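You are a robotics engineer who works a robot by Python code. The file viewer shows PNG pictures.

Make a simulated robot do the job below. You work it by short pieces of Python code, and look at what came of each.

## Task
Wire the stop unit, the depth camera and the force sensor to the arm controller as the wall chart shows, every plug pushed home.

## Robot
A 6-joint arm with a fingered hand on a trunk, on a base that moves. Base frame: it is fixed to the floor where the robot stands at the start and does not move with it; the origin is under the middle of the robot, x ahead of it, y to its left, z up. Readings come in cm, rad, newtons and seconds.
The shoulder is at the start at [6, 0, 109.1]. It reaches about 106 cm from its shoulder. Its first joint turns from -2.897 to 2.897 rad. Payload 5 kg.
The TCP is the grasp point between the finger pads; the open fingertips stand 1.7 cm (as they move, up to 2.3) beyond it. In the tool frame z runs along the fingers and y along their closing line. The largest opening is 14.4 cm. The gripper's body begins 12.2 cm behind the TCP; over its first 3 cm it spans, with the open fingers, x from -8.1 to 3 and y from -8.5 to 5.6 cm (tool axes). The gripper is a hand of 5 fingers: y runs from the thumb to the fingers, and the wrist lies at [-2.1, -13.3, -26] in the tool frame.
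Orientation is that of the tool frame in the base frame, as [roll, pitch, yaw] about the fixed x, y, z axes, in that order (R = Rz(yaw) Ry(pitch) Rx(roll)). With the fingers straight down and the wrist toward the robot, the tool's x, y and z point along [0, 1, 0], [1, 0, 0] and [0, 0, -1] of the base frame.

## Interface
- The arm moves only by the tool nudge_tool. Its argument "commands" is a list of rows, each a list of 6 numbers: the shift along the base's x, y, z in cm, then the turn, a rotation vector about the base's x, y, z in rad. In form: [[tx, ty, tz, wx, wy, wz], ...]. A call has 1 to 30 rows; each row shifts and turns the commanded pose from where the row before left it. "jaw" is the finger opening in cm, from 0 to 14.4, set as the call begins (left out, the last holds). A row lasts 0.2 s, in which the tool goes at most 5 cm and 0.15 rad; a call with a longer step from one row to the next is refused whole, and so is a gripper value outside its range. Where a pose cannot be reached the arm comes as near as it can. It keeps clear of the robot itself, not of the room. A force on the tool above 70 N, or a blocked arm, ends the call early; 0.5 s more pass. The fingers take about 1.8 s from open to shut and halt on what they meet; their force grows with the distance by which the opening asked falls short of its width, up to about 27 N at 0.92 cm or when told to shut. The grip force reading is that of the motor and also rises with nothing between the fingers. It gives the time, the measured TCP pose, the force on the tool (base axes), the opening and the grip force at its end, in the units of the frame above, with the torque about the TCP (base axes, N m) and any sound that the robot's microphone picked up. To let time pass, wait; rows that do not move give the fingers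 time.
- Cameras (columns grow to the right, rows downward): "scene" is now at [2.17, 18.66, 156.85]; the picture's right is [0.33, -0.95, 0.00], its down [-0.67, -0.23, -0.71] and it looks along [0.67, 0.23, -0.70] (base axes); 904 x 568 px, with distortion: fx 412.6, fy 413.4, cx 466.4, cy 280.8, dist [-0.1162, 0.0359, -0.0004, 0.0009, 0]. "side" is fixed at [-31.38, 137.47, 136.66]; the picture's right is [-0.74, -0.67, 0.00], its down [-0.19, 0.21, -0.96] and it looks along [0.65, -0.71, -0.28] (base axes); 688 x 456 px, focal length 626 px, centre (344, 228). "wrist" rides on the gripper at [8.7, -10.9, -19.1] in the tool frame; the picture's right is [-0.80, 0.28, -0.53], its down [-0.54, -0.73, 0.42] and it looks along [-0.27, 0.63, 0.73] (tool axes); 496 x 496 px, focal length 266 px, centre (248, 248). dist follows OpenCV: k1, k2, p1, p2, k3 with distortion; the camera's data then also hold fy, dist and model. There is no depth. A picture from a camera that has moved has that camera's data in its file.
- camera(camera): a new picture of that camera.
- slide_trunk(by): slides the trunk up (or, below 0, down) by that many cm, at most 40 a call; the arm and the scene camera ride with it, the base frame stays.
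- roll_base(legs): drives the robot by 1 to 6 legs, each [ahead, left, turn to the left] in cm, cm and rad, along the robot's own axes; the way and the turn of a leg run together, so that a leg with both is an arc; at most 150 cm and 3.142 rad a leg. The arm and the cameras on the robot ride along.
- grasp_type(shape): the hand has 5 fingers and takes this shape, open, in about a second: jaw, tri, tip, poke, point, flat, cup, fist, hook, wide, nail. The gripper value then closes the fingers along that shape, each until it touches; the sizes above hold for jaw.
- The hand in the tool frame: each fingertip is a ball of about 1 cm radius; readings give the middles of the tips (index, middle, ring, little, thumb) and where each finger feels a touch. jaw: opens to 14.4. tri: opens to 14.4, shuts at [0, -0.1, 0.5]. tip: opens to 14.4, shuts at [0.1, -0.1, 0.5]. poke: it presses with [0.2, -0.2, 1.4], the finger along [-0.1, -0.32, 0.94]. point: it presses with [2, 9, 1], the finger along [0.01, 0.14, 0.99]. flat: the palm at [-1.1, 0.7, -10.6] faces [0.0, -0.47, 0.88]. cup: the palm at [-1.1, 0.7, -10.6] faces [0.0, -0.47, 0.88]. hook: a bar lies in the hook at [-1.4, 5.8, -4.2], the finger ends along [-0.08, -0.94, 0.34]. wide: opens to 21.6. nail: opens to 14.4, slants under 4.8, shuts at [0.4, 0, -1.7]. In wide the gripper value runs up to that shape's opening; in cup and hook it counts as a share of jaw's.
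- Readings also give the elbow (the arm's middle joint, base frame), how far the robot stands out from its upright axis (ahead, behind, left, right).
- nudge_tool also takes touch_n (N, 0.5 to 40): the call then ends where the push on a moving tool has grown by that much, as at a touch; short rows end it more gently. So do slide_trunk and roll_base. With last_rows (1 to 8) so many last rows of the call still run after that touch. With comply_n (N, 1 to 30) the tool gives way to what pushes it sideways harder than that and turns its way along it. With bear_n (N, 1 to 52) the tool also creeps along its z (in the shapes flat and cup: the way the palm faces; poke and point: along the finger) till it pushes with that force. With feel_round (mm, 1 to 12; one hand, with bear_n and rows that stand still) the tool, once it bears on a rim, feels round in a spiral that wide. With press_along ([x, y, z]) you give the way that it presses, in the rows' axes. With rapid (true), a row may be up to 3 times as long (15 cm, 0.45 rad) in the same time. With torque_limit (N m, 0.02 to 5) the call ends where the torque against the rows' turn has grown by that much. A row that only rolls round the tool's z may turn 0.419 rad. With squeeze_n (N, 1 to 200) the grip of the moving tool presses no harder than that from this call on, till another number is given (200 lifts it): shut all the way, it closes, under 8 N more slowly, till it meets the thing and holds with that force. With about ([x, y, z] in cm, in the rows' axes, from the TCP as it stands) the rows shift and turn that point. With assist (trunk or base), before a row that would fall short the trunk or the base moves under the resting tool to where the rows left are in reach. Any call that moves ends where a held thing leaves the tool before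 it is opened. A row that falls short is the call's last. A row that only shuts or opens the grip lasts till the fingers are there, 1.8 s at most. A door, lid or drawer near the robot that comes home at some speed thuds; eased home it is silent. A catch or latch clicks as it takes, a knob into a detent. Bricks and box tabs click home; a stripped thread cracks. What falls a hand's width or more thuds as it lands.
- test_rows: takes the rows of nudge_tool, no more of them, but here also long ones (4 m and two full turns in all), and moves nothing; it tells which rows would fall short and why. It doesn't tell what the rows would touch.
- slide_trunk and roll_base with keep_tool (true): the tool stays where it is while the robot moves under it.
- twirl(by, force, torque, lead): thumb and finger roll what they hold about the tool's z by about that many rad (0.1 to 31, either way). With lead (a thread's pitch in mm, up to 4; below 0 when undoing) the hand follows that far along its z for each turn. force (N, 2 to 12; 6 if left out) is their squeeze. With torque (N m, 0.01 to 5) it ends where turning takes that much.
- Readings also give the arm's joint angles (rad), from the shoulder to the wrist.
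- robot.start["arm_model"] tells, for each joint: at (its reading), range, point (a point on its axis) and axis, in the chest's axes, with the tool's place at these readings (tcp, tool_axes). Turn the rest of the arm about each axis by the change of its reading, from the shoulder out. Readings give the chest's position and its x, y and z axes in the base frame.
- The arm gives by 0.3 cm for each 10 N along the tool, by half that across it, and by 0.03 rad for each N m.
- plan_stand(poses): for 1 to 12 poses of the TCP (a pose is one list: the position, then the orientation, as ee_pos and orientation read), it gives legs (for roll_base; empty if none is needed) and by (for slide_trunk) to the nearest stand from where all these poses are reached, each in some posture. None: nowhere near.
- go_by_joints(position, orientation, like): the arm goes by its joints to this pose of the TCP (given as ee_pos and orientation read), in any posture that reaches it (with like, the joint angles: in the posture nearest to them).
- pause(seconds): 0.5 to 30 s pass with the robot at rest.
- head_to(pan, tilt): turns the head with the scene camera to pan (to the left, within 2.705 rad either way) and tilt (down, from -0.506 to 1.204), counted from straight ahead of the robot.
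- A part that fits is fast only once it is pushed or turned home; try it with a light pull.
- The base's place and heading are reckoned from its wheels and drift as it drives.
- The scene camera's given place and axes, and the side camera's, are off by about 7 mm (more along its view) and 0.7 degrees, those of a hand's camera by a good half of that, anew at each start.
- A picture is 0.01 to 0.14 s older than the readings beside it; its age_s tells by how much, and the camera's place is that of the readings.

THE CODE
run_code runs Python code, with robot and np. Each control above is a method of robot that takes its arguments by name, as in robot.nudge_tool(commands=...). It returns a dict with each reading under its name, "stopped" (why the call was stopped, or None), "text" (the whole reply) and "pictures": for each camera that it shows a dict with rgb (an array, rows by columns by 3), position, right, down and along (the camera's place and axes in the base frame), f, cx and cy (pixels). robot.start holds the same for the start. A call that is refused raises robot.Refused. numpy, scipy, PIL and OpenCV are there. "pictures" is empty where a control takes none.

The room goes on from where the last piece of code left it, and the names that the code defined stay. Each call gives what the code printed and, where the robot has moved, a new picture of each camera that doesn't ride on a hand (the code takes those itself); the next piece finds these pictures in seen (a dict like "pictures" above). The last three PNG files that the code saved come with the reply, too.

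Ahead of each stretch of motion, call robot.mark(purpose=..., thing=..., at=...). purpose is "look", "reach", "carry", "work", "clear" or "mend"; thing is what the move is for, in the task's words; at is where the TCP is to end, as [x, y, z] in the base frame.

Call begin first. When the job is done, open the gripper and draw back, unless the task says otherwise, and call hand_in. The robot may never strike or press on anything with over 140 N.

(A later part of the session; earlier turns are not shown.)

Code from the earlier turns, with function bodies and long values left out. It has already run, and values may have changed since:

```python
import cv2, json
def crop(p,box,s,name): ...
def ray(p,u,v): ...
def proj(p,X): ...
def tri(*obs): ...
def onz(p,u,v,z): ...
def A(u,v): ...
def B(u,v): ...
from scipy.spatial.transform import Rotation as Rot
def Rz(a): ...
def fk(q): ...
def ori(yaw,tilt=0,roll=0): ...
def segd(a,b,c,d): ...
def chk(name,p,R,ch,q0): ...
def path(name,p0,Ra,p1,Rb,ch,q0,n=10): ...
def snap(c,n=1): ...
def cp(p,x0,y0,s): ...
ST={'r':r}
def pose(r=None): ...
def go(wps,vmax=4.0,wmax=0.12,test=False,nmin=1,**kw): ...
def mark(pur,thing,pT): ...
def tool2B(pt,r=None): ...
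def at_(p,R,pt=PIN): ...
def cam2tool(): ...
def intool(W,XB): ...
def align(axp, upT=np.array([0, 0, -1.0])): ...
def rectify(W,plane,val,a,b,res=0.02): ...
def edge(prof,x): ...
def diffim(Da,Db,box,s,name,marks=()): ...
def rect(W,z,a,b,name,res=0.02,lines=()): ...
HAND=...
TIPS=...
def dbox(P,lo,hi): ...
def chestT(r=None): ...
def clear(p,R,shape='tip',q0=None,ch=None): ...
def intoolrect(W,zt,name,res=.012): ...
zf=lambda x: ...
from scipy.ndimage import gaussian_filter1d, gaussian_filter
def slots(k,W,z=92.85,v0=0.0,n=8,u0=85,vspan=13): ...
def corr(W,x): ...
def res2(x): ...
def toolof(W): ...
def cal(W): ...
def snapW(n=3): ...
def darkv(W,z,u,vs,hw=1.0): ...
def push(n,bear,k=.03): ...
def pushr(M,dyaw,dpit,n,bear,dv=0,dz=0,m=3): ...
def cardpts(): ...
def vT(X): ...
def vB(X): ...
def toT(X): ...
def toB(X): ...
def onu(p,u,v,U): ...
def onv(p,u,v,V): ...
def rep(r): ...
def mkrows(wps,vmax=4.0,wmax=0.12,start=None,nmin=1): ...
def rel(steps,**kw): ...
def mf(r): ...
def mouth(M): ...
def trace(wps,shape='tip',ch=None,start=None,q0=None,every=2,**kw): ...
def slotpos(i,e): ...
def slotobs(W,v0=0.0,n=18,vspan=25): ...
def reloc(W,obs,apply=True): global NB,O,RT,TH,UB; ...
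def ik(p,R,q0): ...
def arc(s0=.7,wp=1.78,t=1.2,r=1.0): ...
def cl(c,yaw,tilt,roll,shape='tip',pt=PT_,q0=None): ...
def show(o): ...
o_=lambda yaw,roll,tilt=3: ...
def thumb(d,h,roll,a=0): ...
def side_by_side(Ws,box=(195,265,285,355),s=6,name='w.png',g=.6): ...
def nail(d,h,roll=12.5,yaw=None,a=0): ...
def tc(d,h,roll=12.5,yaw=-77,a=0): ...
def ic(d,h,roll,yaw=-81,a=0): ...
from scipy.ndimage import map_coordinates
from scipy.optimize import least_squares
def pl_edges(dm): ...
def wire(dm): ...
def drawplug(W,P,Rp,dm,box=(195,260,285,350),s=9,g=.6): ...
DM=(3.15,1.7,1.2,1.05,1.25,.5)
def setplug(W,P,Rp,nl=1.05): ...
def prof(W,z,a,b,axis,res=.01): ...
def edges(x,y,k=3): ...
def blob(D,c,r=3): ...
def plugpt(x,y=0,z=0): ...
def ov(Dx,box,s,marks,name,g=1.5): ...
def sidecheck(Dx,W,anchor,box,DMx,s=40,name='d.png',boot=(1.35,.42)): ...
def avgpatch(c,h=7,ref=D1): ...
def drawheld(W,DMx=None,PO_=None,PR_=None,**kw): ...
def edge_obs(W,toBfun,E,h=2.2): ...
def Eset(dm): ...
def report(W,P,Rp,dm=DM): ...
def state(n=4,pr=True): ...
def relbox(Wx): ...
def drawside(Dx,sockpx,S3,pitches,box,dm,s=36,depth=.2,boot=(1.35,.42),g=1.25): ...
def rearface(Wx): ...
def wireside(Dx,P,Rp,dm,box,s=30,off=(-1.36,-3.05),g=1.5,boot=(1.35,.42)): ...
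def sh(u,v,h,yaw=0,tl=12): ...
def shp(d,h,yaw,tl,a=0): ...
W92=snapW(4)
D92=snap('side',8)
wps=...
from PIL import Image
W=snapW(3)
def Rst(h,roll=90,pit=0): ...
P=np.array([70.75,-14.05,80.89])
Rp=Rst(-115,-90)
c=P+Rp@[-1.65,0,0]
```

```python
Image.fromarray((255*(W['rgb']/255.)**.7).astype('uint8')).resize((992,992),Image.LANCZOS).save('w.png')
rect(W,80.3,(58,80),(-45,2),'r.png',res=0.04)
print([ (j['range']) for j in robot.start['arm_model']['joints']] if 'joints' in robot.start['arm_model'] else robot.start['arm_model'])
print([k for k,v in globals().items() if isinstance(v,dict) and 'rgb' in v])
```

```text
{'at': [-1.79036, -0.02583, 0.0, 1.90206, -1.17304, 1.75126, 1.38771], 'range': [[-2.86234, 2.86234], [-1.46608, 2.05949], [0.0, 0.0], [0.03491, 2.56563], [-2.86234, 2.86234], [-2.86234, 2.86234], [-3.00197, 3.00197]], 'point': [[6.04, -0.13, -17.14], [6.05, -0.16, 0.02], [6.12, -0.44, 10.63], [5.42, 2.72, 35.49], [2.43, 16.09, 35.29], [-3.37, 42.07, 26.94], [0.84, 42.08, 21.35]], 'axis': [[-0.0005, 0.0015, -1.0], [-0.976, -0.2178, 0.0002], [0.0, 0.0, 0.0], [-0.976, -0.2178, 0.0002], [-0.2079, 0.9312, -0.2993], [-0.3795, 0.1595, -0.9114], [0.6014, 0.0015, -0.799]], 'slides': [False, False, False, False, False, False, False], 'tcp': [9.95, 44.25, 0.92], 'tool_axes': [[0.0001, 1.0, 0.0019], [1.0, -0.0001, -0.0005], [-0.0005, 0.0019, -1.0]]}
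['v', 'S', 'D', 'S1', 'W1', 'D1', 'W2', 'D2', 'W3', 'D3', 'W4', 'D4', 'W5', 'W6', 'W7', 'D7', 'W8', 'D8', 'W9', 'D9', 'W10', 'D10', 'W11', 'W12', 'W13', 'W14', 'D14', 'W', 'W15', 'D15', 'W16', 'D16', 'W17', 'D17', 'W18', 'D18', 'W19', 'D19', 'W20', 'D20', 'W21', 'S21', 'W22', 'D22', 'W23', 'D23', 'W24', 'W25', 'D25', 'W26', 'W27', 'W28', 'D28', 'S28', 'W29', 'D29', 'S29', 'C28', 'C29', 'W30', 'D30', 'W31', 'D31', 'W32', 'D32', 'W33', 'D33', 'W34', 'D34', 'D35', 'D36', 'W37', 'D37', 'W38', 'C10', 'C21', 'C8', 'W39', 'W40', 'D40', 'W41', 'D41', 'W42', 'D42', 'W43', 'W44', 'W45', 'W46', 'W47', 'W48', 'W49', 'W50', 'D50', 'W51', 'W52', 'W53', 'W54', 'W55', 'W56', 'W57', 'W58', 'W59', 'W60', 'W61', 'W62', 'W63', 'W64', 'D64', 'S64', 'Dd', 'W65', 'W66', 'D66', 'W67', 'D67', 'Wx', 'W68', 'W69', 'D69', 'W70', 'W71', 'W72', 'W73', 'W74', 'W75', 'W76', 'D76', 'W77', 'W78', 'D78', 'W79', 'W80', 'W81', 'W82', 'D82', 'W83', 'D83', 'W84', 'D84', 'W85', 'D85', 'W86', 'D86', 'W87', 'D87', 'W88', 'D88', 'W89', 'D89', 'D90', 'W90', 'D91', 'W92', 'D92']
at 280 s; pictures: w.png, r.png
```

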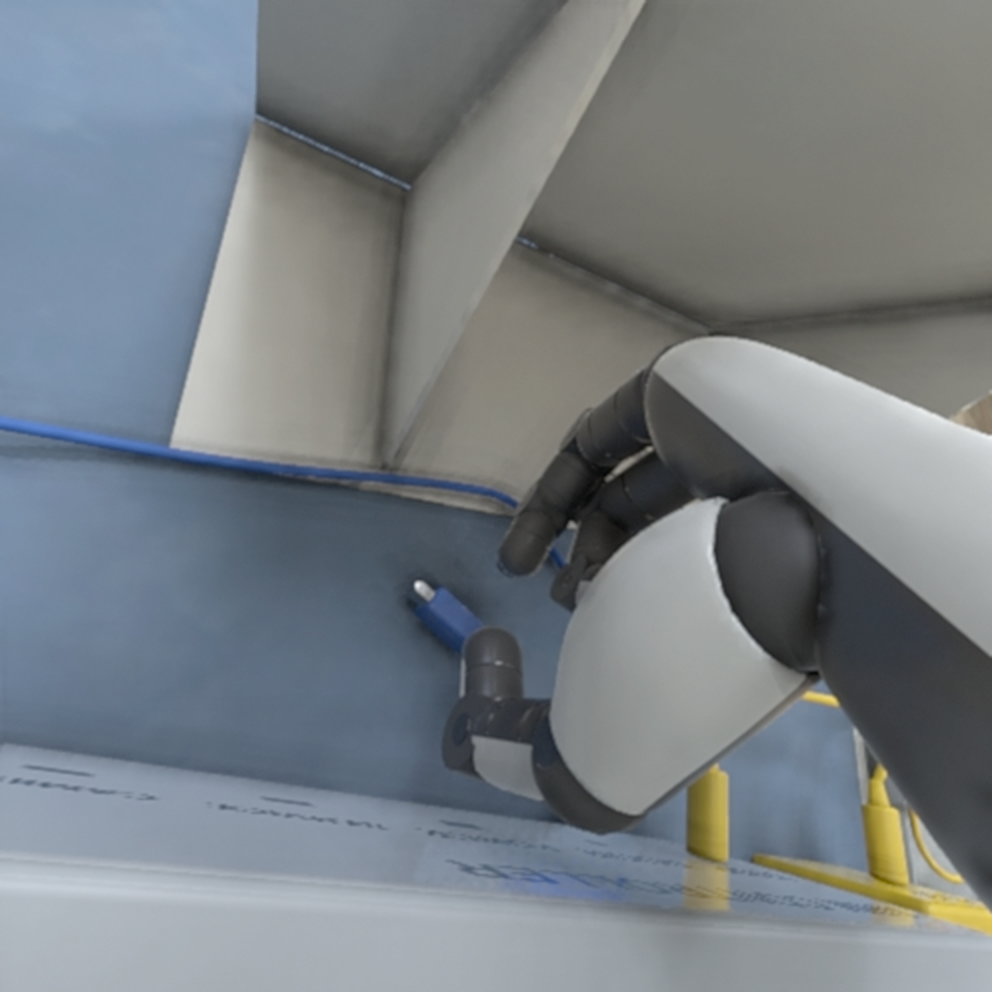

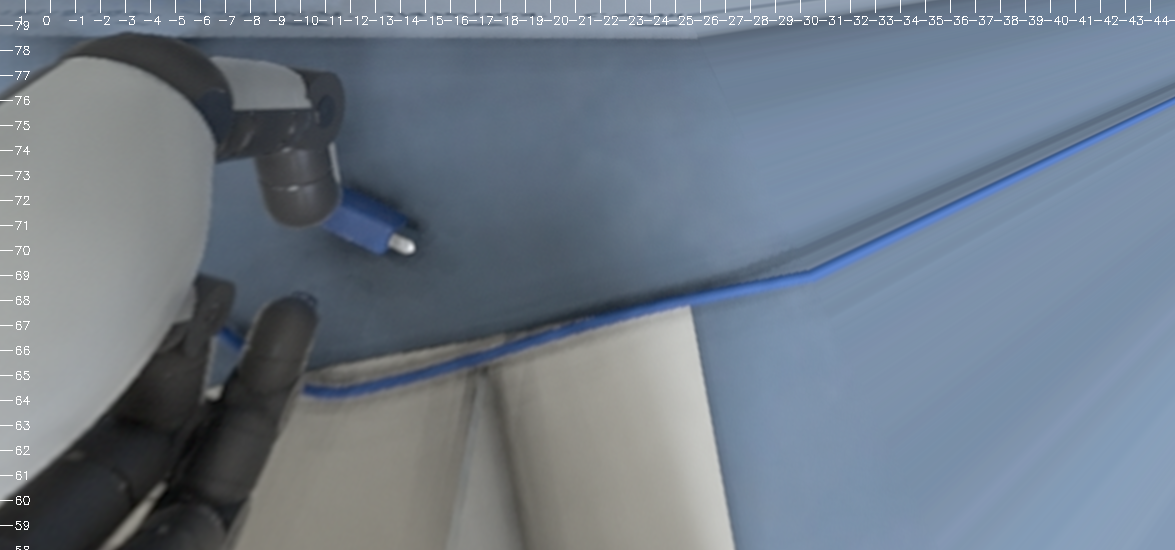

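```python
W93=W
ims=[]
for nm in ('W92','W90','W89','W88'):
    w=globals()[nm];print(nm,toT(w['position']),toT(toolof(w)[0]))
    ims.append((255*(w['rgb']/255.)**.7).astype('uint8'))
Image.fromarray(np.concatenate([np.concatenate(ims[:2],1),np.concatenate(ims[2:],1)],0)).resize((1400,1400),Image.LANCZOS).save('w.png')
crop(D92,(320,190,440,290),8,'d.png')
```

```text
W92 [80.5  -3.68 99.68] [ 69.26 -11.41  81.02]
W90 [80.37 -3.85 99.27] [ 69.18 -11.64  80.61]
W89 [80.93 -3.61 99.66] [ 70.18 -12.06  81.03]
W88 [80.74 -1.8  98.75] [ 73.13 -12.33  79.62]
at 280 s; pictures: w.png, d.png
```

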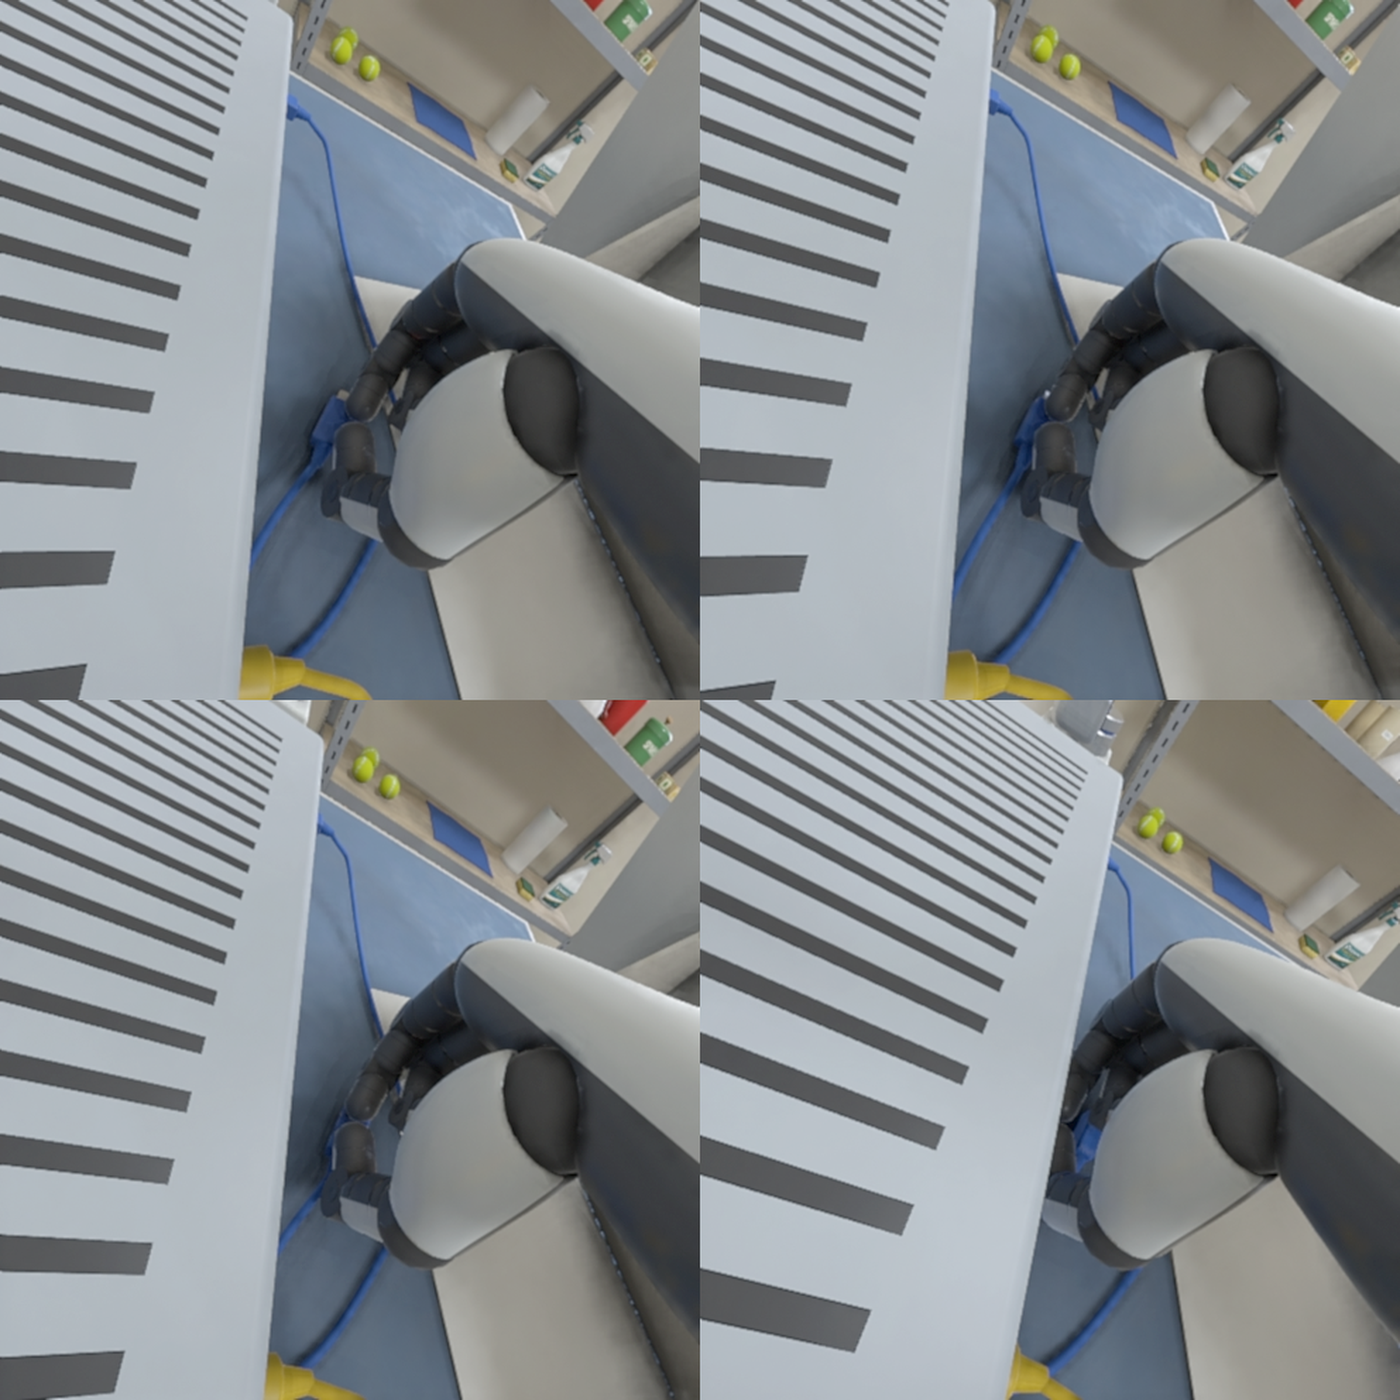

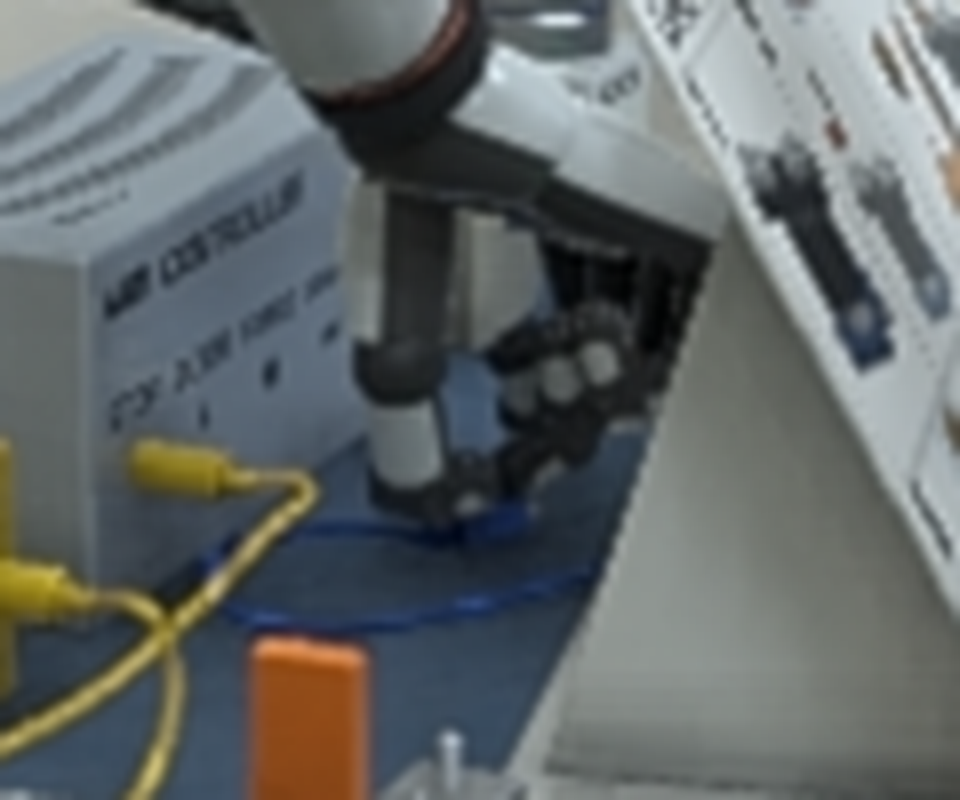

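```python
print(toT(W93['position']))
def blue(im):
    x=im.astype(float);return x[...,2]/(x[...,:2].mean(-1)+8)
b92=gaussian_filter(blue(W92['rgb']),.7);b93=gaussian_filter(blue(W93['rgb']),.7)
for y in (100,110,120,135,150,165,180,195,210,225,240):
    x=225+np.argmax(b92[y,225:275]);out=[]
    for z in np.arange(80.2,86,.05):
        X=onz(W92,x,y,z);uv=proj(W93,np.array([X]))[0] if np.ndim(proj(W93,np.array([X])))>1 else proj(W93,np.array([X]))
        if 0<=uv[0]<495 and 0<=uv[1]<495: out.append((map_coordinates(b93,[[uv[1]],[uv[0]]],order=1)[0],toT(X)))
    if out: o=max(out,key=lambda t:t[0]);print(y,x,round(o[0],2),o[1], toT(onz(W92,x,y,82)), toT(onz(W92,x,y,84)))
    else: print(y,x,'none',toT(onz(W92,x,y,82)), toT(onz(W92,x,y,84)))
```

```text
[ 76.39 -21.77 102.87]
100 229 none [ 70.87 -40.02  82.  ] [ 71.96 -35.91  84.  ]
110 232 none [ 70.47 -37.98  82.  ] [ 71.6 -34.1  84. ]
120 234 none [ 70.23 -35.93  82.  ] [ 71.39 -32.28  84.  ]
135 236 1.32 [ 71.81 -27.98  85.  ] [ 70.03 -32.95  82.  ] [ 71.22 -29.64  84.  ]
150 239 1.28 [ 71.4  -26.16  84.75] [ 69.72 -30.3   82.  ] [ 70.94 -27.29  84.  ]
165 241 2.2 [ 69.07 -28.87  81.2 ] [ 69.56 -27.78  82.  ] [ 70.8  -25.05  84.  ]
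180 244 2.17 [ 68.56 -26.93  80.85] [ 69.29 -25.51  82.  ] [ 70.56 -23.04  84.  ]
195 248 2.08 [ 68.12 -24.8   80.8 ] [ 68.91 -23.45  82.  ] [ 70.22 -21.22  84.  ]
210 252 2.02 [ 67.54 -23.03  80.5 ] [ 68.55 -21.52  82.  ] [ 69.9 -19.5  84. ]
225 258 1.92 [ 67.01 -21.01  80.65] [ 67.97 -19.78  82.  ] [ 69.38 -17.96  84.  ]
240 263 1.9 [ 66.43 -19.31  80.5 ] [ 67.53 -18.09  82.  ] [ 69.   -16.46  84.  ]
at 280 s; pictures: none, as the robot has not moved
```

```python
qn=ST['r']['joint angles']
def ev(c,h):
    n=np.array([-np.sin(np.radians(h)),np.cos(np.radians(h)),0]);c=np.array([c[0],c[1],80.04]);pv=c+.6*n
    o=[]
    for pt,yaw,ro,tl in ((c+[0,0,1.3],h+2,2,0),(pv+2.3*n+[0,0,2.7],h+2,12,0),(pv+.85*n+[0,0,1.06],h,-1.3,2.5)):
        p,R=at_(pt,o_(yaw,ro,tl));s=show(clear(p,R,'nail'));o.append((s[0][6],s[1],s[2],s[3],s[4],s[5]))
    return o
for v in (-12,-15,-18,-21,-24):
    for u in (68.3,69,69.7):
        print(u,v,ev((u,v),-108))
```

```text
68.3 -12 [(2.8, 0.0, 4.4, 8, 2.1, 3), (2.92, 0.0, 4.2, 20, 1.4, 19), (2.72, 0.0, 4.1, 31, -0.1, 3)]
69 -12 [(2.79, 0.0, 4.6, 8, 1.6, 3), (2.91, 0.0, 4.4, 20, 0.7, 19), (2.68, 0.0, 3.4, 32, -0.5, 3)]
69.7 -12 [(2.77, 0.0, 4.8, 20, 1.1, 3), (2.9, 0.0, 4.6, 20, -0.0, 19), (2.62, 0.0, 2.3, 32, -0.8, 3)]
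68.3 -15 [(2.76, 0.0, 1.6, 8, 2.1, 3), (2.89, 0.0, 1.3, 20, 1.4, 19), (2.68, 0.0, 1.7, 20, -0.1, 3)]
69 -15 [(2.75, 0.0, 1.9, 20, 1.6, 3), (2.88, 0.0, 1.6, 20, 0.7, 19), (2.64, 0.0, 1.9, 20, -0.5, 3)]
69.7 -15 [(2.73, 0.0, 1.8, 20, 1.1, 3), (2.87, 0.0, 2.0, 20, -0.0, 19), (2.58, 0.0, 2.2, 20, -0.8, 3)]
68.3 -18 [(2.72, 0.0, -0.9, 21, 2.1, 3), (2.85, 0.0, -0.6, 20, 1.4, 19), (2.64, 0.0, -1.0, 20, -0.1, 3)]
69 -18 [(2.71, 0.0, -1.1, 20, 1.6, 3), (2.84, 0.0, 0.0, 20, 0.7, 19), (2.6, 0.0, -0.5, 20, -0.5, 3)]
69.7 -18 [(2.69, 0.0, -1.0, 20, 1.1, 3), (2.83, 0.0, 0.7, 20, -0.0, 19), (2.53, 0.0, 0.2, 20, -0.8, 3)]
68.3 -21 [(2.68, 0.0, -0.5, 13, 2.1, 3), (2.81, 0.0, 1.4, 20, 1.4, 19), (2.59, 0.0, 0.6, 20, -0.1, 3)]
69 -21 [(2.67, 0.0, 0.2, 13, 1.6, 3), (2.8, 0.0, 1.7, 20, 0.7, 19), (2.54, 0.0, 0.9, 20, -0.5, 3)]
69.7 -21 [(2.65, 0.0, 0.4, 20, 1.1, 3), (2.79, 0.0, 2.1, 20, -0.0, 19), (2.46, 0.0, 1.2, 20, -0.8, 3)]
68.3 -24 [(2.64, 0.0, 0.5, 12, 2.1, 3), (2.77, 0.0, 2.7, 12, 1.4, 19), (2.53, 0.0, 2.2, 12, -0.1, 3)]
69 -24 [(2.62, 0.0, 1.1, 12, 1.6, 3), (2.76, 0.0, 3.3, 12, 0.7, 19), (2.47, 0.0, 2.0, 31, -0.5, 3)]
69.7 -24 [(2.6, 0.0, 1.7, 12, 1.1, 3), (2.74, 0.0, 3.9, 12, -0.0, 19), (2.3, 0.001, -0.3, 32, -0.8, 3)]
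at 280 s; pictures: none, as the robot has not moved
```

```python
def ev(c,h,rp=2):
    n=np.array([-np.sin(np.radians(h)),np.cos(np.radians(h)),0]);c=np.array([c[0],c[1],80.04]);pv=c+.6*n
    o=[]
    for pt,yaw,ro,tl in ((c+[0,0,1.45],-110,4,0),(pv+2.3*n+[0,0,2.7],-108,12,0),(pv+.85*n+[0,0,1.06],h,rp,2.5)):
        p,R=at_(pt,o_(yaw,ro,tl));s=show(clear(p,R,'nail'));o.append((s[0][6],s[1],s[2],s[3],s[4],s[5]))
    return o
for c in ((68,-13),(68,-14),(68.4,-14),(68,-15)):
    for h in (-112,-122):
        for rp in (-1.3,2):
            print(c,h,rp,ev(c,h,rp))
print()
for c in ((65,-37),(65,-40),(63,-38)):
    for h in (-110,-130): print(c,h,ev(c,h,-1.3))
```

```text
(68, -13) -112 -1.3 [(2.88, 0.0, 3.7, 8, 2.9, 3), (2.94, 0.0, 3.2, 20, 1.8, 19), (2.78, 0.0, 4.0, 20, 0.1, 3)]
(68, -13) -112 2 [(2.88, 0.0, 3.7, 8, 2.9, 3), (2.94, 0.0, 3.2, 20, 1.8, 19), (2.87, 0.0, 4.0, 20, 0.9, 3)]
(68, -13) -122 -1.3 [(2.88, 0.0, 3.7, 8, 2.9, 3), (2.94, 0.0, 2.7, 20, 2.0, 19), (2.95, 0.0, 4.4, 30, 0.1, 3)]
(68, -13) -122 2 [(2.88, 0.0, 3.7, 8, 2.9, 3), (2.94, 0.0, 2.7, 20, 2.0, 19), (3.02, 0.0, 4.5, 21, 0.9, 3)]
(68, -14) -112 -1.3 [(2.87, 0.0, 2.8, 8, 2.9, 3), (2.93, 0.0, 2.2, 20, 1.8, 19), (2.77, 0.0, 3.0, 20, 0.1, 3)]
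(68, -14) -112 2 [(2.87, 0.0, 2.8, 8, 2.9, 3), (2.93, 0.0, 2.2, 20, 1.8, 19), (2.86, 0.0, 3.0, 20, 0.9, 3)]
(68, -14) -122 -1.3 [(2.87, 0.0, 2.8, 8, 2.9, 3), (2.93, 0.0, 1.7, 20, 2.0, 19), (2.93, 0.0, 3.5, 21, 0.1, 3)]
(68, -14) -122 2 [(2.87, 0.0, 2.8, 8, 2.9, 3), (2.93, 0.0, 1.7, 20, 2.0, 19), (3.0, 0.0, 3.5, 21, 0.9, 3)]
(68.4, -14) -112 -1.3 [(2.87, 0.0, 2.9, 8, 2.6, 3), (2.92, 0.0, 2.3, 20, 1.4, 19), (2.75, 0.0, 3.0, 20, -0.2, 3)]
(68.4, -14) -112 2 [(2.87, 0.0, 2.9, 8, 2.6, 3), (2.92, 0.0, 2.3, 20, 1.4, 19), (2.85, 0.0, 3.0, 20, 0.6, 3)]
(68.4, -14) -122 -1.3 [(2.87, 0.0, 2.9, 8, 2.6, 3), (2.92, 0.0, 1.8, 20, 1.6, 19), (2.92, 0.0, 3.7, 21, -0.1, 3)]
(68.4, -14) -122 2 [(2.87, 0.0, 2.9, 8, 2.6, 3), (2.92, 0.0, 1.8, 20, 1.6, 19), (3.0, 0.0, 3.7, 21, 0.6, 3)]
(68, -15) -112 -1.3 [(2.86, 0.0, 1.8, 8, 2.9, 3), (2.92, 0.0, 1.3, 20, 1.8, 19), (2.75, 0.0, 2.0, 20, 0.1, 3)]
(68, -15) -112 2 [(2.86, 0.0, 1.8, 8, 2.9, 3), (2.92, 0.0, 1.3, 20, 1.8, 19), (2.84, 0.0, 2.0, 20, 0.9, 3)]
(68, -15) -122 -1.3 [(2.86, 0.0, 1.8, 8, 2.9, 3), (2.91, 0.0, 0.8, 20, 2.0, 19), (2.92, 0.0, 2.6, 21, 0.1, 3)]
(68, -15) -122 2 [(2.86, 0.0, 1.8, 8, 2.9, 3), (2.91, 0.0, 0.8, 20, 2.0, 19), (2.99, 0.0, 2.6, 21, 0.9, 3)]

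(65, -37) -110 [(2.57, 0.0, 6.0, 10, 5.3, 2), (2.63, 0.0, 7.0, 10, 4.8, 19), (2.41, 0.0, 6.4, 30, 2.1, 2)]
(65, -37) -130 [(2.57, 0.0, 6.0, 10, 5.3, 2), (2.62, 0.0, 7.0, 10, 5.3, 19), (2.66, 0.0, 9.4, 9, 2.7, 2)]
(65, -40) -110 [(2.52, 0.0, 7.4, 10, 5.3, 2), (2.58, 0.0, 8.5, 10, 4.9, 19), (2.29, 0.0, 7.5, 31, 2.1, 2)]
(65, -40) -130 [(2.52, 0.0, 7.4, 10, 5.3, 2), (2.57, 0.0, 8.7, 10, 5.6, 19), (2.53, 0.0, 10.7, 32, 2.8, 2)]
(63, -38) -110 [(2.59, 0.0, 4.8, 10, 7.0, 2), (2.64, 0.0, 5.9, 10, 6.8, 19), (2.46, 0.0, 7.0, 10, 3.6, 2)]
(63, -38) -130 [(2.59, 0.0, 4.8, 10, 7.0, 2), (2.63, 0.0, 6.0, 10, 7.3, 19), (2.7, 0.0, 8.5, 9, 4.3, 2)]
at 280 s; pictures: none, as the robot has not moved
```

```python
c=np.array([71.4,-12.45,81.36]);n_=np.array([.92,-.39,0])
wp1=[at_(c-.35*n_+[0,0,1.2],o_(-109,7.5,-2)),at_(c-.3*n_,o_(-110,7,-2))]
q=trace(wp1,'nail',vmax=1.0,every=1)
wp2=[at_([71.0,-13,83.5],o_(-108,7,-2)),at_([71.3,-18,86],o_(-98,7,-2)),at_([71.2,-25,87],o_(-95,7,-2)),at_([69.5,-32,87],o_(-102,6,-1)),at_([66,-36.5,85.5],o_(-112,3,0)),at_([65,-37.5,83],o_(-115,1,0))]
q=trace(wp2,'nail',start=wp1[-1],q0=q,vmax=2.5,every=1)
```

```text
0 [ 71.  -11.8  82.4] [-0.39  1.14  0.    0.99 -0.41  1.79  2.85] err 0.0 card 4.9 20 box 1.6 19 wall 9.9
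1 [ 71.2 -11.9  81.9] [-0.38  1.16  0.    0.97 -0.39  1.79  2.85] err 0.0 card 4.9 20 box 1.4 19 wall 9.6
2 [ 71.3 -12.   81.2] [-0.36  1.18  0.    0.95 -0.37  1.79  2.86] err 0.0 card 4.9 20 box 1.3 18 wall 9.4
3 [ 71.3 -12.   80.5] [-0.36  1.2   0.    0.93 -0.35  1.79  2.87] err 0.0 card 5.0 20 box 1.3 18 wall 9.3
4 [ 71.4 -12.   80. ] [-0.35  1.21  0.    0.92 -0.35  1.8   2.88] err 0.0 card 5.0 20 box 1.2 18 wall 9.2
5 [ 71.4 -12.   79.7] [-0.35  1.22  0.    0.92 -0.35  1.8   2.88] err 0.0 card 5.0 20 box 1.2 18 wall 9.1
0 [ 71.3 -12.2  80.6] [-0.35  1.2   0.    0.93 -0.36  1.81  2.86] err 0.0 card 4.8 20 box 1.3 18 wall 9.2
1 [ 71.2 -13.   82.2] [-0.35  1.17  0.    0.94 -0.39  1.84  2.81] err 0.0 card 4.0 20 box 1.2 18 wall 9.1
2 [ 71.4 -14.9  83.4] [-0.33  1.16  0.    0.94 -0.46  1.88  2.72] err 0.0 card 2.1 20 box 1.0 18 wall 8.9
3 [ 71.5 -17.3  84.3] [-0.31  1.15  0.    0.93 -0.52  1.92  2.62] err 0.0 card 0.7 20 box 0.8 18 wall 8.7
4 [ 71.5 -19.5  84.8] [-0.28  1.14  0.    0.93 -0.56  1.94  2.57] err 0.0 card 1.4 20 box 0.7 18 wall 8.7
5 [ 71.4 -21.8  85.2] [-0.25  1.14  0.    0.92 -0.59  1.95  2.52] err 0.0 card 3.2 12 box 0.8 18 wall 8.8
6 [ 71.4 -24.1  85.4] [-0.22  1.14  0.    0.92 -0.62  1.96  2.47] err 0.0 card 3.5 11 box 0.8 18 wall 8.8
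7 [ 71.2 -26.4  85.4] [-0.19  1.15  0.    0.9  -0.64  1.98  2.46] err 0.0 card 3.8 11 box 1.0 18 wall 8.9
8 [ 70.7 -28.7  85.4] [-0.15  1.16  0.    0.89 -0.64  1.99  2.46] err 0.0 card 4.7 11 box 2.0 19 wall 9.2
9 [ 70.  -30.9  85.4] [-0.12  1.15  0.    0.9  -0.65  1.99  2.46] err 0.0 card 5.0 9 box 2.5 19 wall 9.8
10 [ 69.  -32.9  85.2] [-0.08  1.16  0.    0.9  -0.65  2.01  2.48] err 0.0 card 5.0 9 box 3.4 19 wall 10.4
11 [ 67.4 -34.9  84.7] [-0.04  1.16  0.    0.92 -0.64  2.01  2.5 ] err 0.0 card 5.0 10 box 5.0 19 wall 11.4
12 [ 66.1 -36.3  83.8] [-0.01  1.17  0.    0.93 -0.63  2.01  2.54] err 0.0 card 5.2 10 box 6.4 19 wall 12.4
13 [ 65.3 -37.   82.2] [ 0.01  1.21  0.    0.89 -0.62  2.02  2.54] err 0.0 card 6.0 10 box 6.0 2 wall 12.6
14 [ 65.1 -37.2  81.3] [ 0.02  1.24  0.    0.88 -0.62  2.03  2.54] err 0.0 card 6.4 10 box 5.4 2 wall 12.7
at 280 s; pictures: none, as the robot has not moved
```

```python
for v in (-15,-17.5,-20,-23):
  for z in (86,88.5,91):
    best=[]
    for u in (70.5,71,71.5,72,72.5):
      for yaw in (-110,-98,-85,-70):
        for ro in (4,9):
          p,R=at_([u,v,z],o_(yaw,ro,-2));s=show(clear(p,R,'nail'));best.append((min(s[2],s[4]),u,yaw,ro,s[1],s[2],s[4]))
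    best.sort(reverse=True);print(v,z,best[:2], [b for b in best if b[2]==-110][0])
```

```text
-15 86 [(2.0, 70.5, -110, 9, 0.0, 2.8, 2.0), (1.5, 71, -110, 9, 0.0, 3.0, 1.5)] (2.0, 70.5, -110, 9, 0.0, 2.8, 2.0)
-15 88.5 [(2.0, 70.5, -110, 9, 0.0, 3.2, 2.0), (1.9, 70.5, -110, 4, 0.0, 3.3, 1.9)] (2.0, 70.5, -110, 9, 0.0, 3.2, 2.0)
-15 91 [(2.0, 70.5, -110, 9, 0.0, 3.6, 2.0), (1.9, 70.5, -110, 4, 0.0, 3.8, 1.9)] (2.0, 70.5, -110, 9, 0.0, 3.6, 2.0)
-17.5 86 [(1.3, 71, -70, 9, 0.0, 1.8, 1.3), (1.3, 70.5, -70, 9, 0.0, 1.3, 1.8)] (1.0, 71.5, -110, 9, 0.0, 1.4, 1.0)
-17.5 88.5 [(1.9, 70.5, -70, 9, 0.0, 1.9, 1.9), (1.8, 70.5, -70, 4, 0.0, 2.2, 1.8)] (1.5, 71, -110, 9, 0.0, 1.6, 1.5)
-17.5 91 [(1.9, 70.5, -70, 9, 0.0, 2.4, 1.9), (1.9, 70.5, -110, 4, 0.0, 2.1, 1.9)] (1.9, 70.5, -110, 4, 0.0, 2.1, 1.9)
-20 86 [(1.6, 70.5, -85, 9, 0.0, 1.6, 1.6), (1.1, 71, -70, 9, 0.0, 1.1, 1.3)] (1.0, 71.5, -110, 9, 0.0, 1.0, 1.0)
-20 88.5 [(1.8, 70.5, -70, 4, 0.0, 1.8, 1.8), (1.7, 70.5, -85, 9, 0.0, 2.2, 1.7)] (1.4, 71, -110, 4, 0.0, 1.5, 1.4)
-20 91 [(1.9, 70.5, -70, 9, 0.0, 2.0, 1.9), (1.8, 70.5, -70, 4, 0.0, 2.4, 1.8)] (1.7, 70.5, -110, 4, 0.0, 1.7, 1.9)
-23 86 [(2.0, 70.5, -110, 9, 0.0, 2.2, 2.0), (1.7, 70.5, -98, 9, 0.0, 2.2, 1.7)] (2.0, 70.5, -110, 9, 0.0, 2.2, 2.0)
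-23 88.5 [(2.0, 70.5, -110, 9, 0.0, 2.5, 2.0), (1.9, 70.5, -110, 4, 0.0, 2.8, 1.9)] (2.0, 70.5, -110, 9, 0.0, 2.5, 2.0)
-23 91 [(2.0, 70.5, -110, 9, 0.0, 2.8, 2.0), (1.9, 70.5, -110, 4, 0.0, 3.1, 1.9)] (2.0, 70.5, -110, 9, 0.0, 2.8, 2.0)
at 280 s; pictures: none, as the robot has not moved
```

```python
mark('reach','blue plug for the controller CAMERA socket',wp1[-1][0])
r=go(wp1,vmax=.9,wmax=.1,touch_n=4)
if not r['stopped']:
    r=rel([[0,0,0]],jaw=0,squeeze_n=10)
W=snapW(3);crop(W,(170,240,310,380),7,'w.png')
```

```text
t 281.7 TCP [ 71.04 -12.06  79.86] yaw -109.6 z [ 0.13 -0.01 -0.99] F [ 0.13 -0.25 -0.7 ] M [-0.04 -0.02 -0.01] w 2.2 g 0.0
   tips [0.38, 2.33, -1.51] [0.32, -2.4, -1.68] = [ 68.55 -11.61  81.06] [ 72.96 -13.15  81.81] q [-0.354, 1.211, 0.0, 0.932, -0.347, 1.789, 2.876]
t 283.2 TCP [ 71.06 -12.05  79.89] yaw -109.6 z [ 0.13 -0.01 -0.99] F [-0.55  0.59  0.3 ] M [-0.03  0.04 -0.03] w 0.79 g 9.9
   tips [0.53, 1.23, -1.74] [0.35, -1.58, -1.76] = [ 69.51 -12.12  81.45] [ 72.19 -12.9   81.82] q [-0.354, 1.21, 0.0, 0.934, -0.346, 1.787, 2.876]
   > touch: [[0.54, 0.5, -1.63], -, -, -, [0.27, -0.74, -1.67]]
at 283 s; pictures: scene, side, w.png
```

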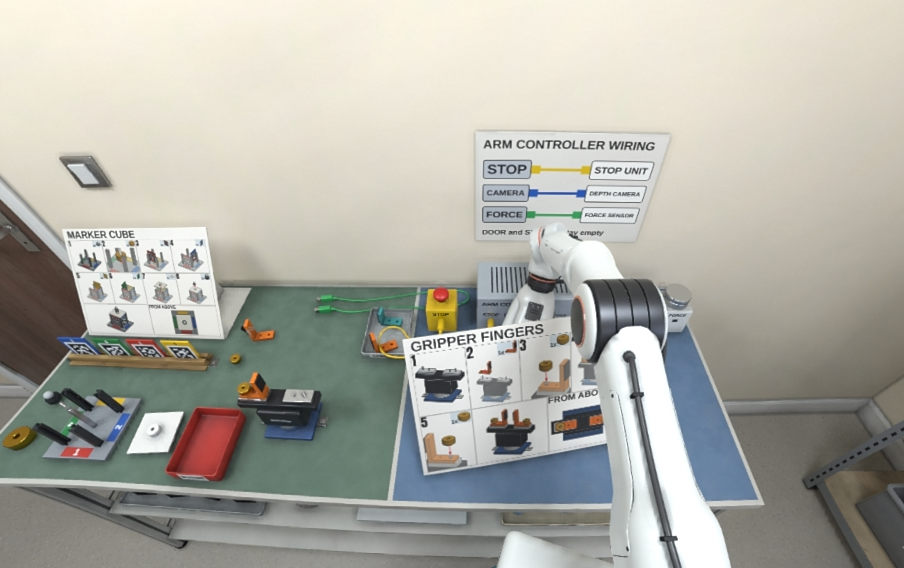

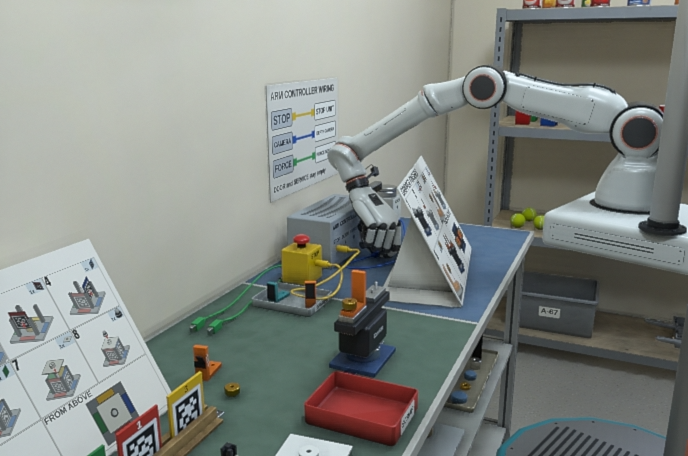

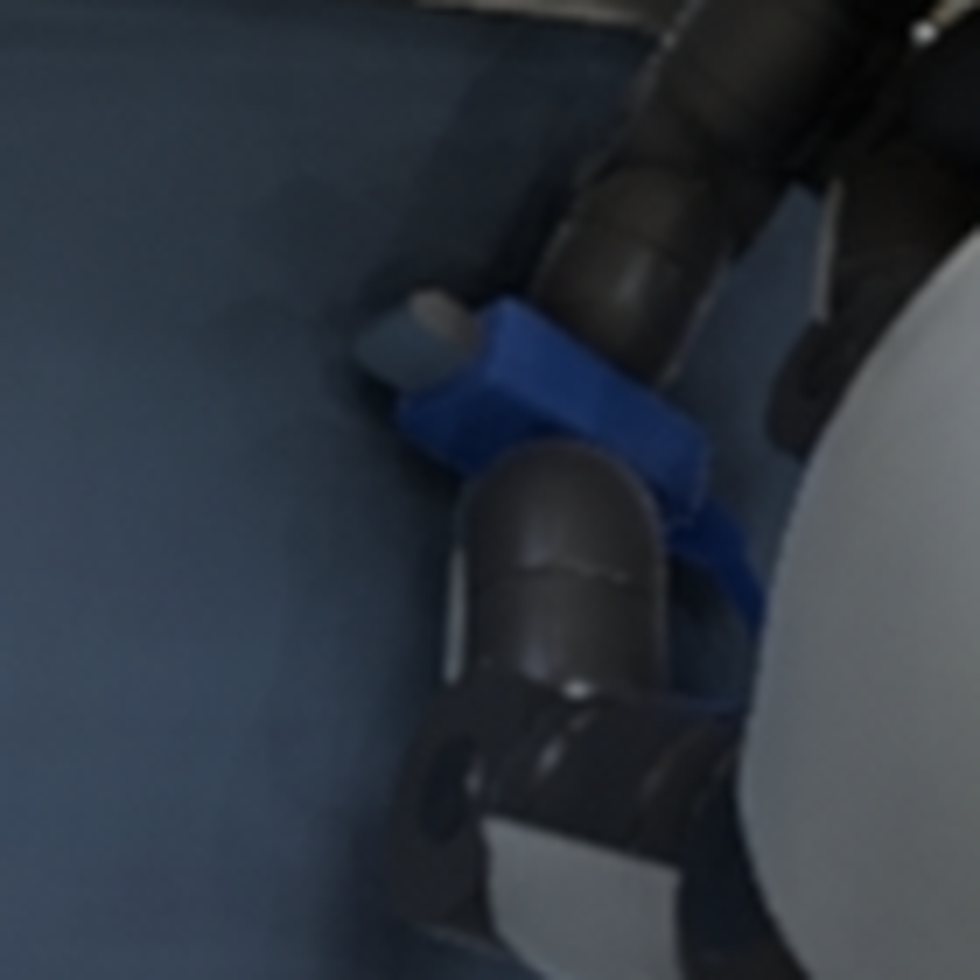

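```python
W94=W
def boxw(dm):
    L,w,t,nl,nw,nt=dm;out=[]
    for xs,ww,tt in (((0,-L),w,t),((0,nl),nw,nt)):
        C=np.array([[x,y,z] for x in xs for y in (-ww/2,ww/2) for z in (-tt/2,tt/2)])
        out+=[np.array([C[i],C[j]]) for i in range(8) for j in range(i) if np.count_nonzero(C[i]-C[j])==1]
    return out
def drawall(W,P,Rp,dm,box=(195,260,285,350),s=9,g=.6):
    im=np.array(Image.fromarray((255*(W['rgb']/255.)**g).astype(np.uint8)).crop(box).resize(((box[2]-box[0])*s,(box[3]-box[1])*s),Image.BICUBIC))
    for e in boxw(dm):
        uv=(proj(W,toB(e@Rp.T+P))+.5-box[:2])*s
        cv2.line(im,tuple((uv[0]*16).astype(int)),tuple((uv[1]*16).astype(int)),(255,60,0),1,cv2.LINE_AA,4)
    return im
def px(x,y,box,s): return np.array([box[0]+x/s-.5,box[1]+y/s-.5])
bx=(170,240,310,380)
obs=[([0,.85,-.6],px(507,297,bx,7)),([-3.15,.85,-.6],px(706,432,bx,7)),([-3.15,.85,.6],px(690,520,bx,7)),([0,-.85,.6],px(397,413,bx,7)),([0,.85,.6],px(482,362,bx,7))]
p,R=pose();mid=toT((tool2B(ST['r']['fingertips'][0])+tool2B(ST['r']['fingertips'][4]))/2)
def f(x):
    Rp=Rst(x[3],x[4],x[5]);e=[proj(W,toB(np.array([x[:3]+Rp@X])))[0]-uv for X,uv in obs]
    return np.r_[np.concatenate(e),5*(Rp.T@(mid-x[:3]))[2]]
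s=least_squares(f,[70.3,-14,81,-110,97,0]);x=s.x;print(x,s.fun.round(1));Rp=Rst(*x[3:]);P=x[:3]
print('pinch in plug frame',Rp.T@(mid-P))
Image.fromarray(drawall(W,P,Rp,DM)).save('w.png')
```

```text
[123.8    8.75  55.24 -66.31 -22.68  21.81] [ 19.6 -20.4  15.8 -15.   22.5 -23.2  36.1 -36.1  26.8 -26.1   0. ]
pinch in plug frame [-11.49 -61.81   0.  ]
at 283 s; pictures: w.png
```

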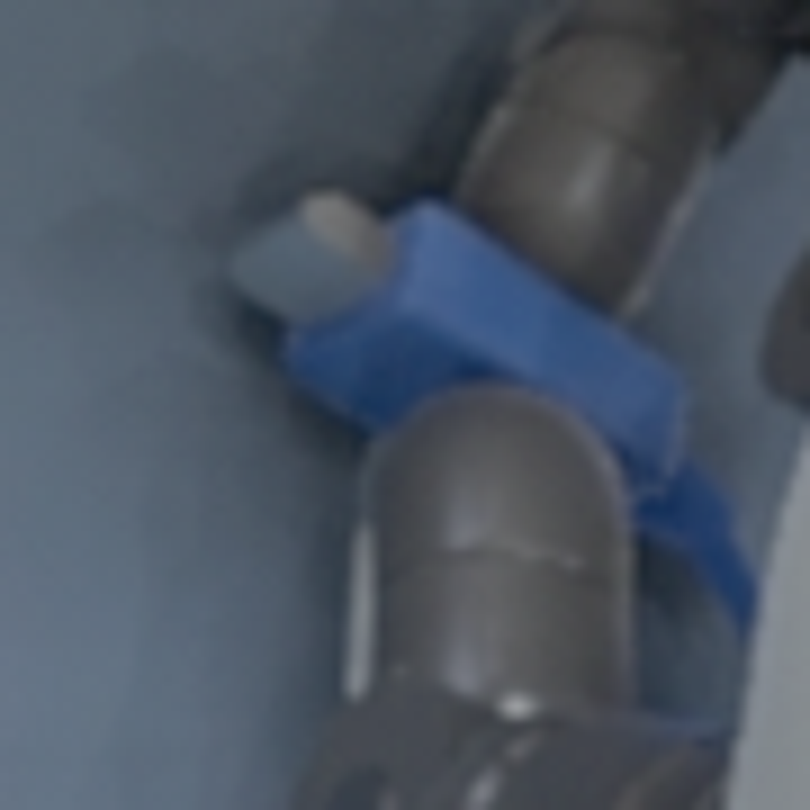

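```python
obs=[(np.array(X)*[1,1,-1],uv) for X,uv in obs]
s=least_squares(f,[70.3,-14,81,-110,97,0]);x=s.x;print(x,s.fun.round(1));Rp=Rst(*x[3:]);P=x[:3]
print('pinch in plug frame',Rp.T@(mid-P))
Image.fromarray(drawall(W,P,Rp,DM)).save('w.png')
```

```text
[ -7.81 -28.92 101.45 -92.7  163.04  12.57] [ 19.6 -20.4  15.8 -15.   22.5 -23.2  36.1 -36.1  26.8 -26.1  -0. ]
pinch in plug frame [-15.31 -81.34  -0.  ]
at 283 s; pictures: w.png
```

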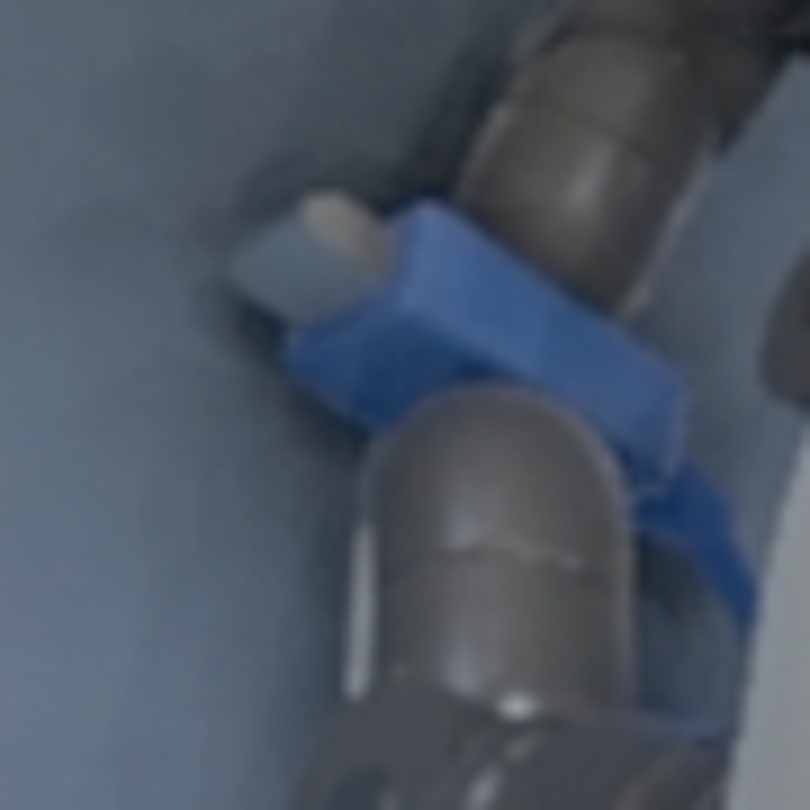

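```python
def fitp(W,obs,x0,extra):
    def f(x):
        Rp=Rst(x[3],x[4],x[5]);X=np.array([o[0] for o in obs],float)@Rp.T+x[:3]
        return np.r_[(proj(W,toB(X))-np.array([o[1] for o in obs])).ravel(),extra(x,Rp)]
    s=least_squares(f,x0);print(s.x,s.fun.round(1));return s.x[:3],Rst(*s.x[3:])
P,Rp=fitp(W,obs,[70.3,-14,81,-110,97,0],lambda x,Rp:[5*(Rp.T@(mid-x[:3]))[2]])
print('pinch in plug frame',Rp.T@(mid-P))
Image.fromarray(drawall(W,P,Rp,DM)).save('w.png')
```

```text
[  70.34  -13.91   80.82 -112.26  102.14   -2.33] [ 0.5 -1.6  0.4  0.4 -0.2 -0.1 -0.6  0.7 -0.1  0.8 -0.6]
pinch in plug frame [-1.46  0.87 -0.13]
at 283 s; pictures: w.png
```

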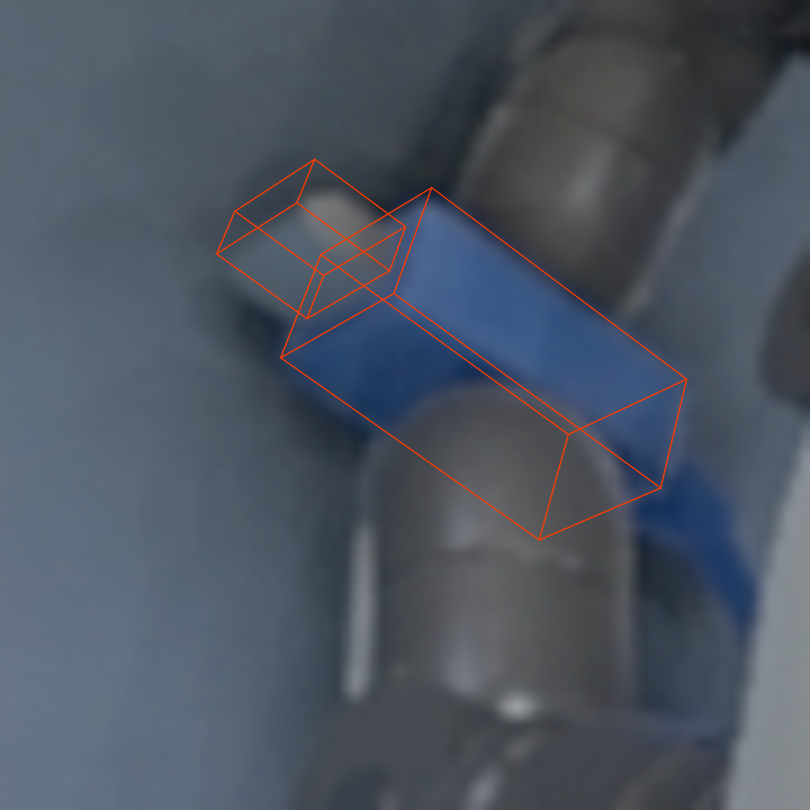

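```python
wp2=[at_([70.8,-12.8,84.2],o_(-110,7,-2)),at_([70.7,-15.5,88.2],o_(-110,7,-2)),at_([70.75,-20,89.3],o_(-110,6,-2)),at_([70.3,-26,88.8],o_(-110,6,-2)),at_([68.5,-32.5,87.3],o_(-112,5,-1)),at_([66,-36.5,85.5],o_(-114,3,0)),at_([65,-37.5,83.3],o_(-115,1,0))]
q=trace(wp2,'nail',vmax=2.5,every=1)
```

```text
0 [ 71.1 -12.1  80.7] [-0.35  1.19  0.    0.95 -0.35  1.79  2.88] err 0.0 card 4.9 20 box 1.5 18 wall 9.4
1 [ 71.  -12.5  82.6] [-0.35  1.15  0.    0.97 -0.36  1.82  2.87] err 0.0 card 4.7 20 box 1.6 18 wall 9.4
2 [ 71.  -13.5  84.8] [-0.33  1.11  0.    0.99 -0.38  1.85  2.84] err 0.0 card 4.0 20 box 1.6 18 wall 9.5
3 [ 70.9 -15.   86.5] [-0.31  1.08  0.    1.   -0.41  1.88  2.81] err 0.0 card 3.0 20 box 1.7 19 wall 9.5
4 [ 70.9 -17.   87.3] [-0.28  1.08  0.    0.98 -0.44  1.92  2.77] err 0.0 card 1.7 20 box 1.7 19 wall 9.3
5 [ 71.  -19.4  87.7] [-0.25  1.09  0.    0.96 -0.48  1.97  2.72] err 0.0 card 1.3 20 box 1.6 19 wall 9.1
6 [ 70.9 -21.7  87.6] [-0.22  1.1   0.    0.94 -0.5   1.98  2.69] err 0.0 card 2.1 20 box 1.7 19 wall 9.1
7 [ 70.7 -24.   87.4] [-0.19  1.11  0.    0.94 -0.52  1.99  2.66] err 0.0 card 3.8 20 box 1.9 19 wall 9.3
8 [ 70.4 -26.2  87.1] [-0.15  1.12  0.    0.93 -0.54  1.99  2.63] err 0.0 card 3.7 8 box 2.2 19 wall 9.5
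9 [ 70.  -28.4  86.7] [-0.12  1.13  0.    0.91 -0.56  2.    2.61] err 0.0 card 3.9 8 box 3.2 19 wall 9.8
10 [ 69.3 -30.6  86.2] [-0.09  1.14  0.    0.91 -0.57  2.    2.59] err 0.0 card 4.5 9 box 3.4 19 wall 10.3
11 [ 68.5 -32.6  85.5] [-0.06  1.15  0.    0.91 -0.58  2.    2.58] err 0.0 card 4.7 9 box 4.1 19 wall 10.9
12 [ 67.4 -34.6  84.9] [-0.03  1.16  0.    0.92 -0.6   2.01  2.57] err 0.0 card 5.1 9 box 5.2 19 wall 11.6
13 [ 66.2 -36.2  83.9] [-0.    1.17  0.    0.92 -0.61  2.    2.56] err 0.0 card 5.4 10 box 6.4 19 wall 12.4
14 [ 65.4 -37.   82.4] [ 0.01  1.21  0.    0.9  -0.62  2.03  2.55] err 0.0 card 6.0 10 box 6.2 2 wall 12.6
15 [ 65.1 -37.2  81.6] [ 0.02  1.23  0.    0.88 -0.62  2.03  2.54] err 0.0 card 6.3 10 box 5.6 2 wall 12.7
at 283 s; pictures: none, as the robot has not moved
```

```python
mark('carry','blue plug for the controller CAMERA socket',wp2[-1][0])
r=go(wp2,vmax=2.2,wmax=.1)
W=snapW(3);W95=W
Image.fromarray((255*(W['rgb']/255.)**.7).astype('uint8')).resize((992,992),Image.LANCZOS).save('w.png')
rect(W,80.3,(56,80),(-48,-8),'r.png',res=0.04)
```

```text
t 287.0 TCP [ 65.37 -37.32  81.65] yaw -114.9 z [ 0.01 -0.01 -1.  ] F [ 0.03 -0.22 -0.2 ] M [0.03 0.01 0.  ] w 0.66 g 9.9
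   tips [0.58, 1.18, -1.56] [0.35, -1.58, -1.76] = [ 64.03 -37.34  83.19] [ 66.62 -38.29  83.44] q [0.021, 1.239, 0.0, 0.862, -0.635, 2.047, 2.534]
   > touch: [[0.59, 0.52, -1.76], -, -, -, [0.25, -0.71, -1.61]]
at 287 s; pictures: scene, side, w.png, r.png
```

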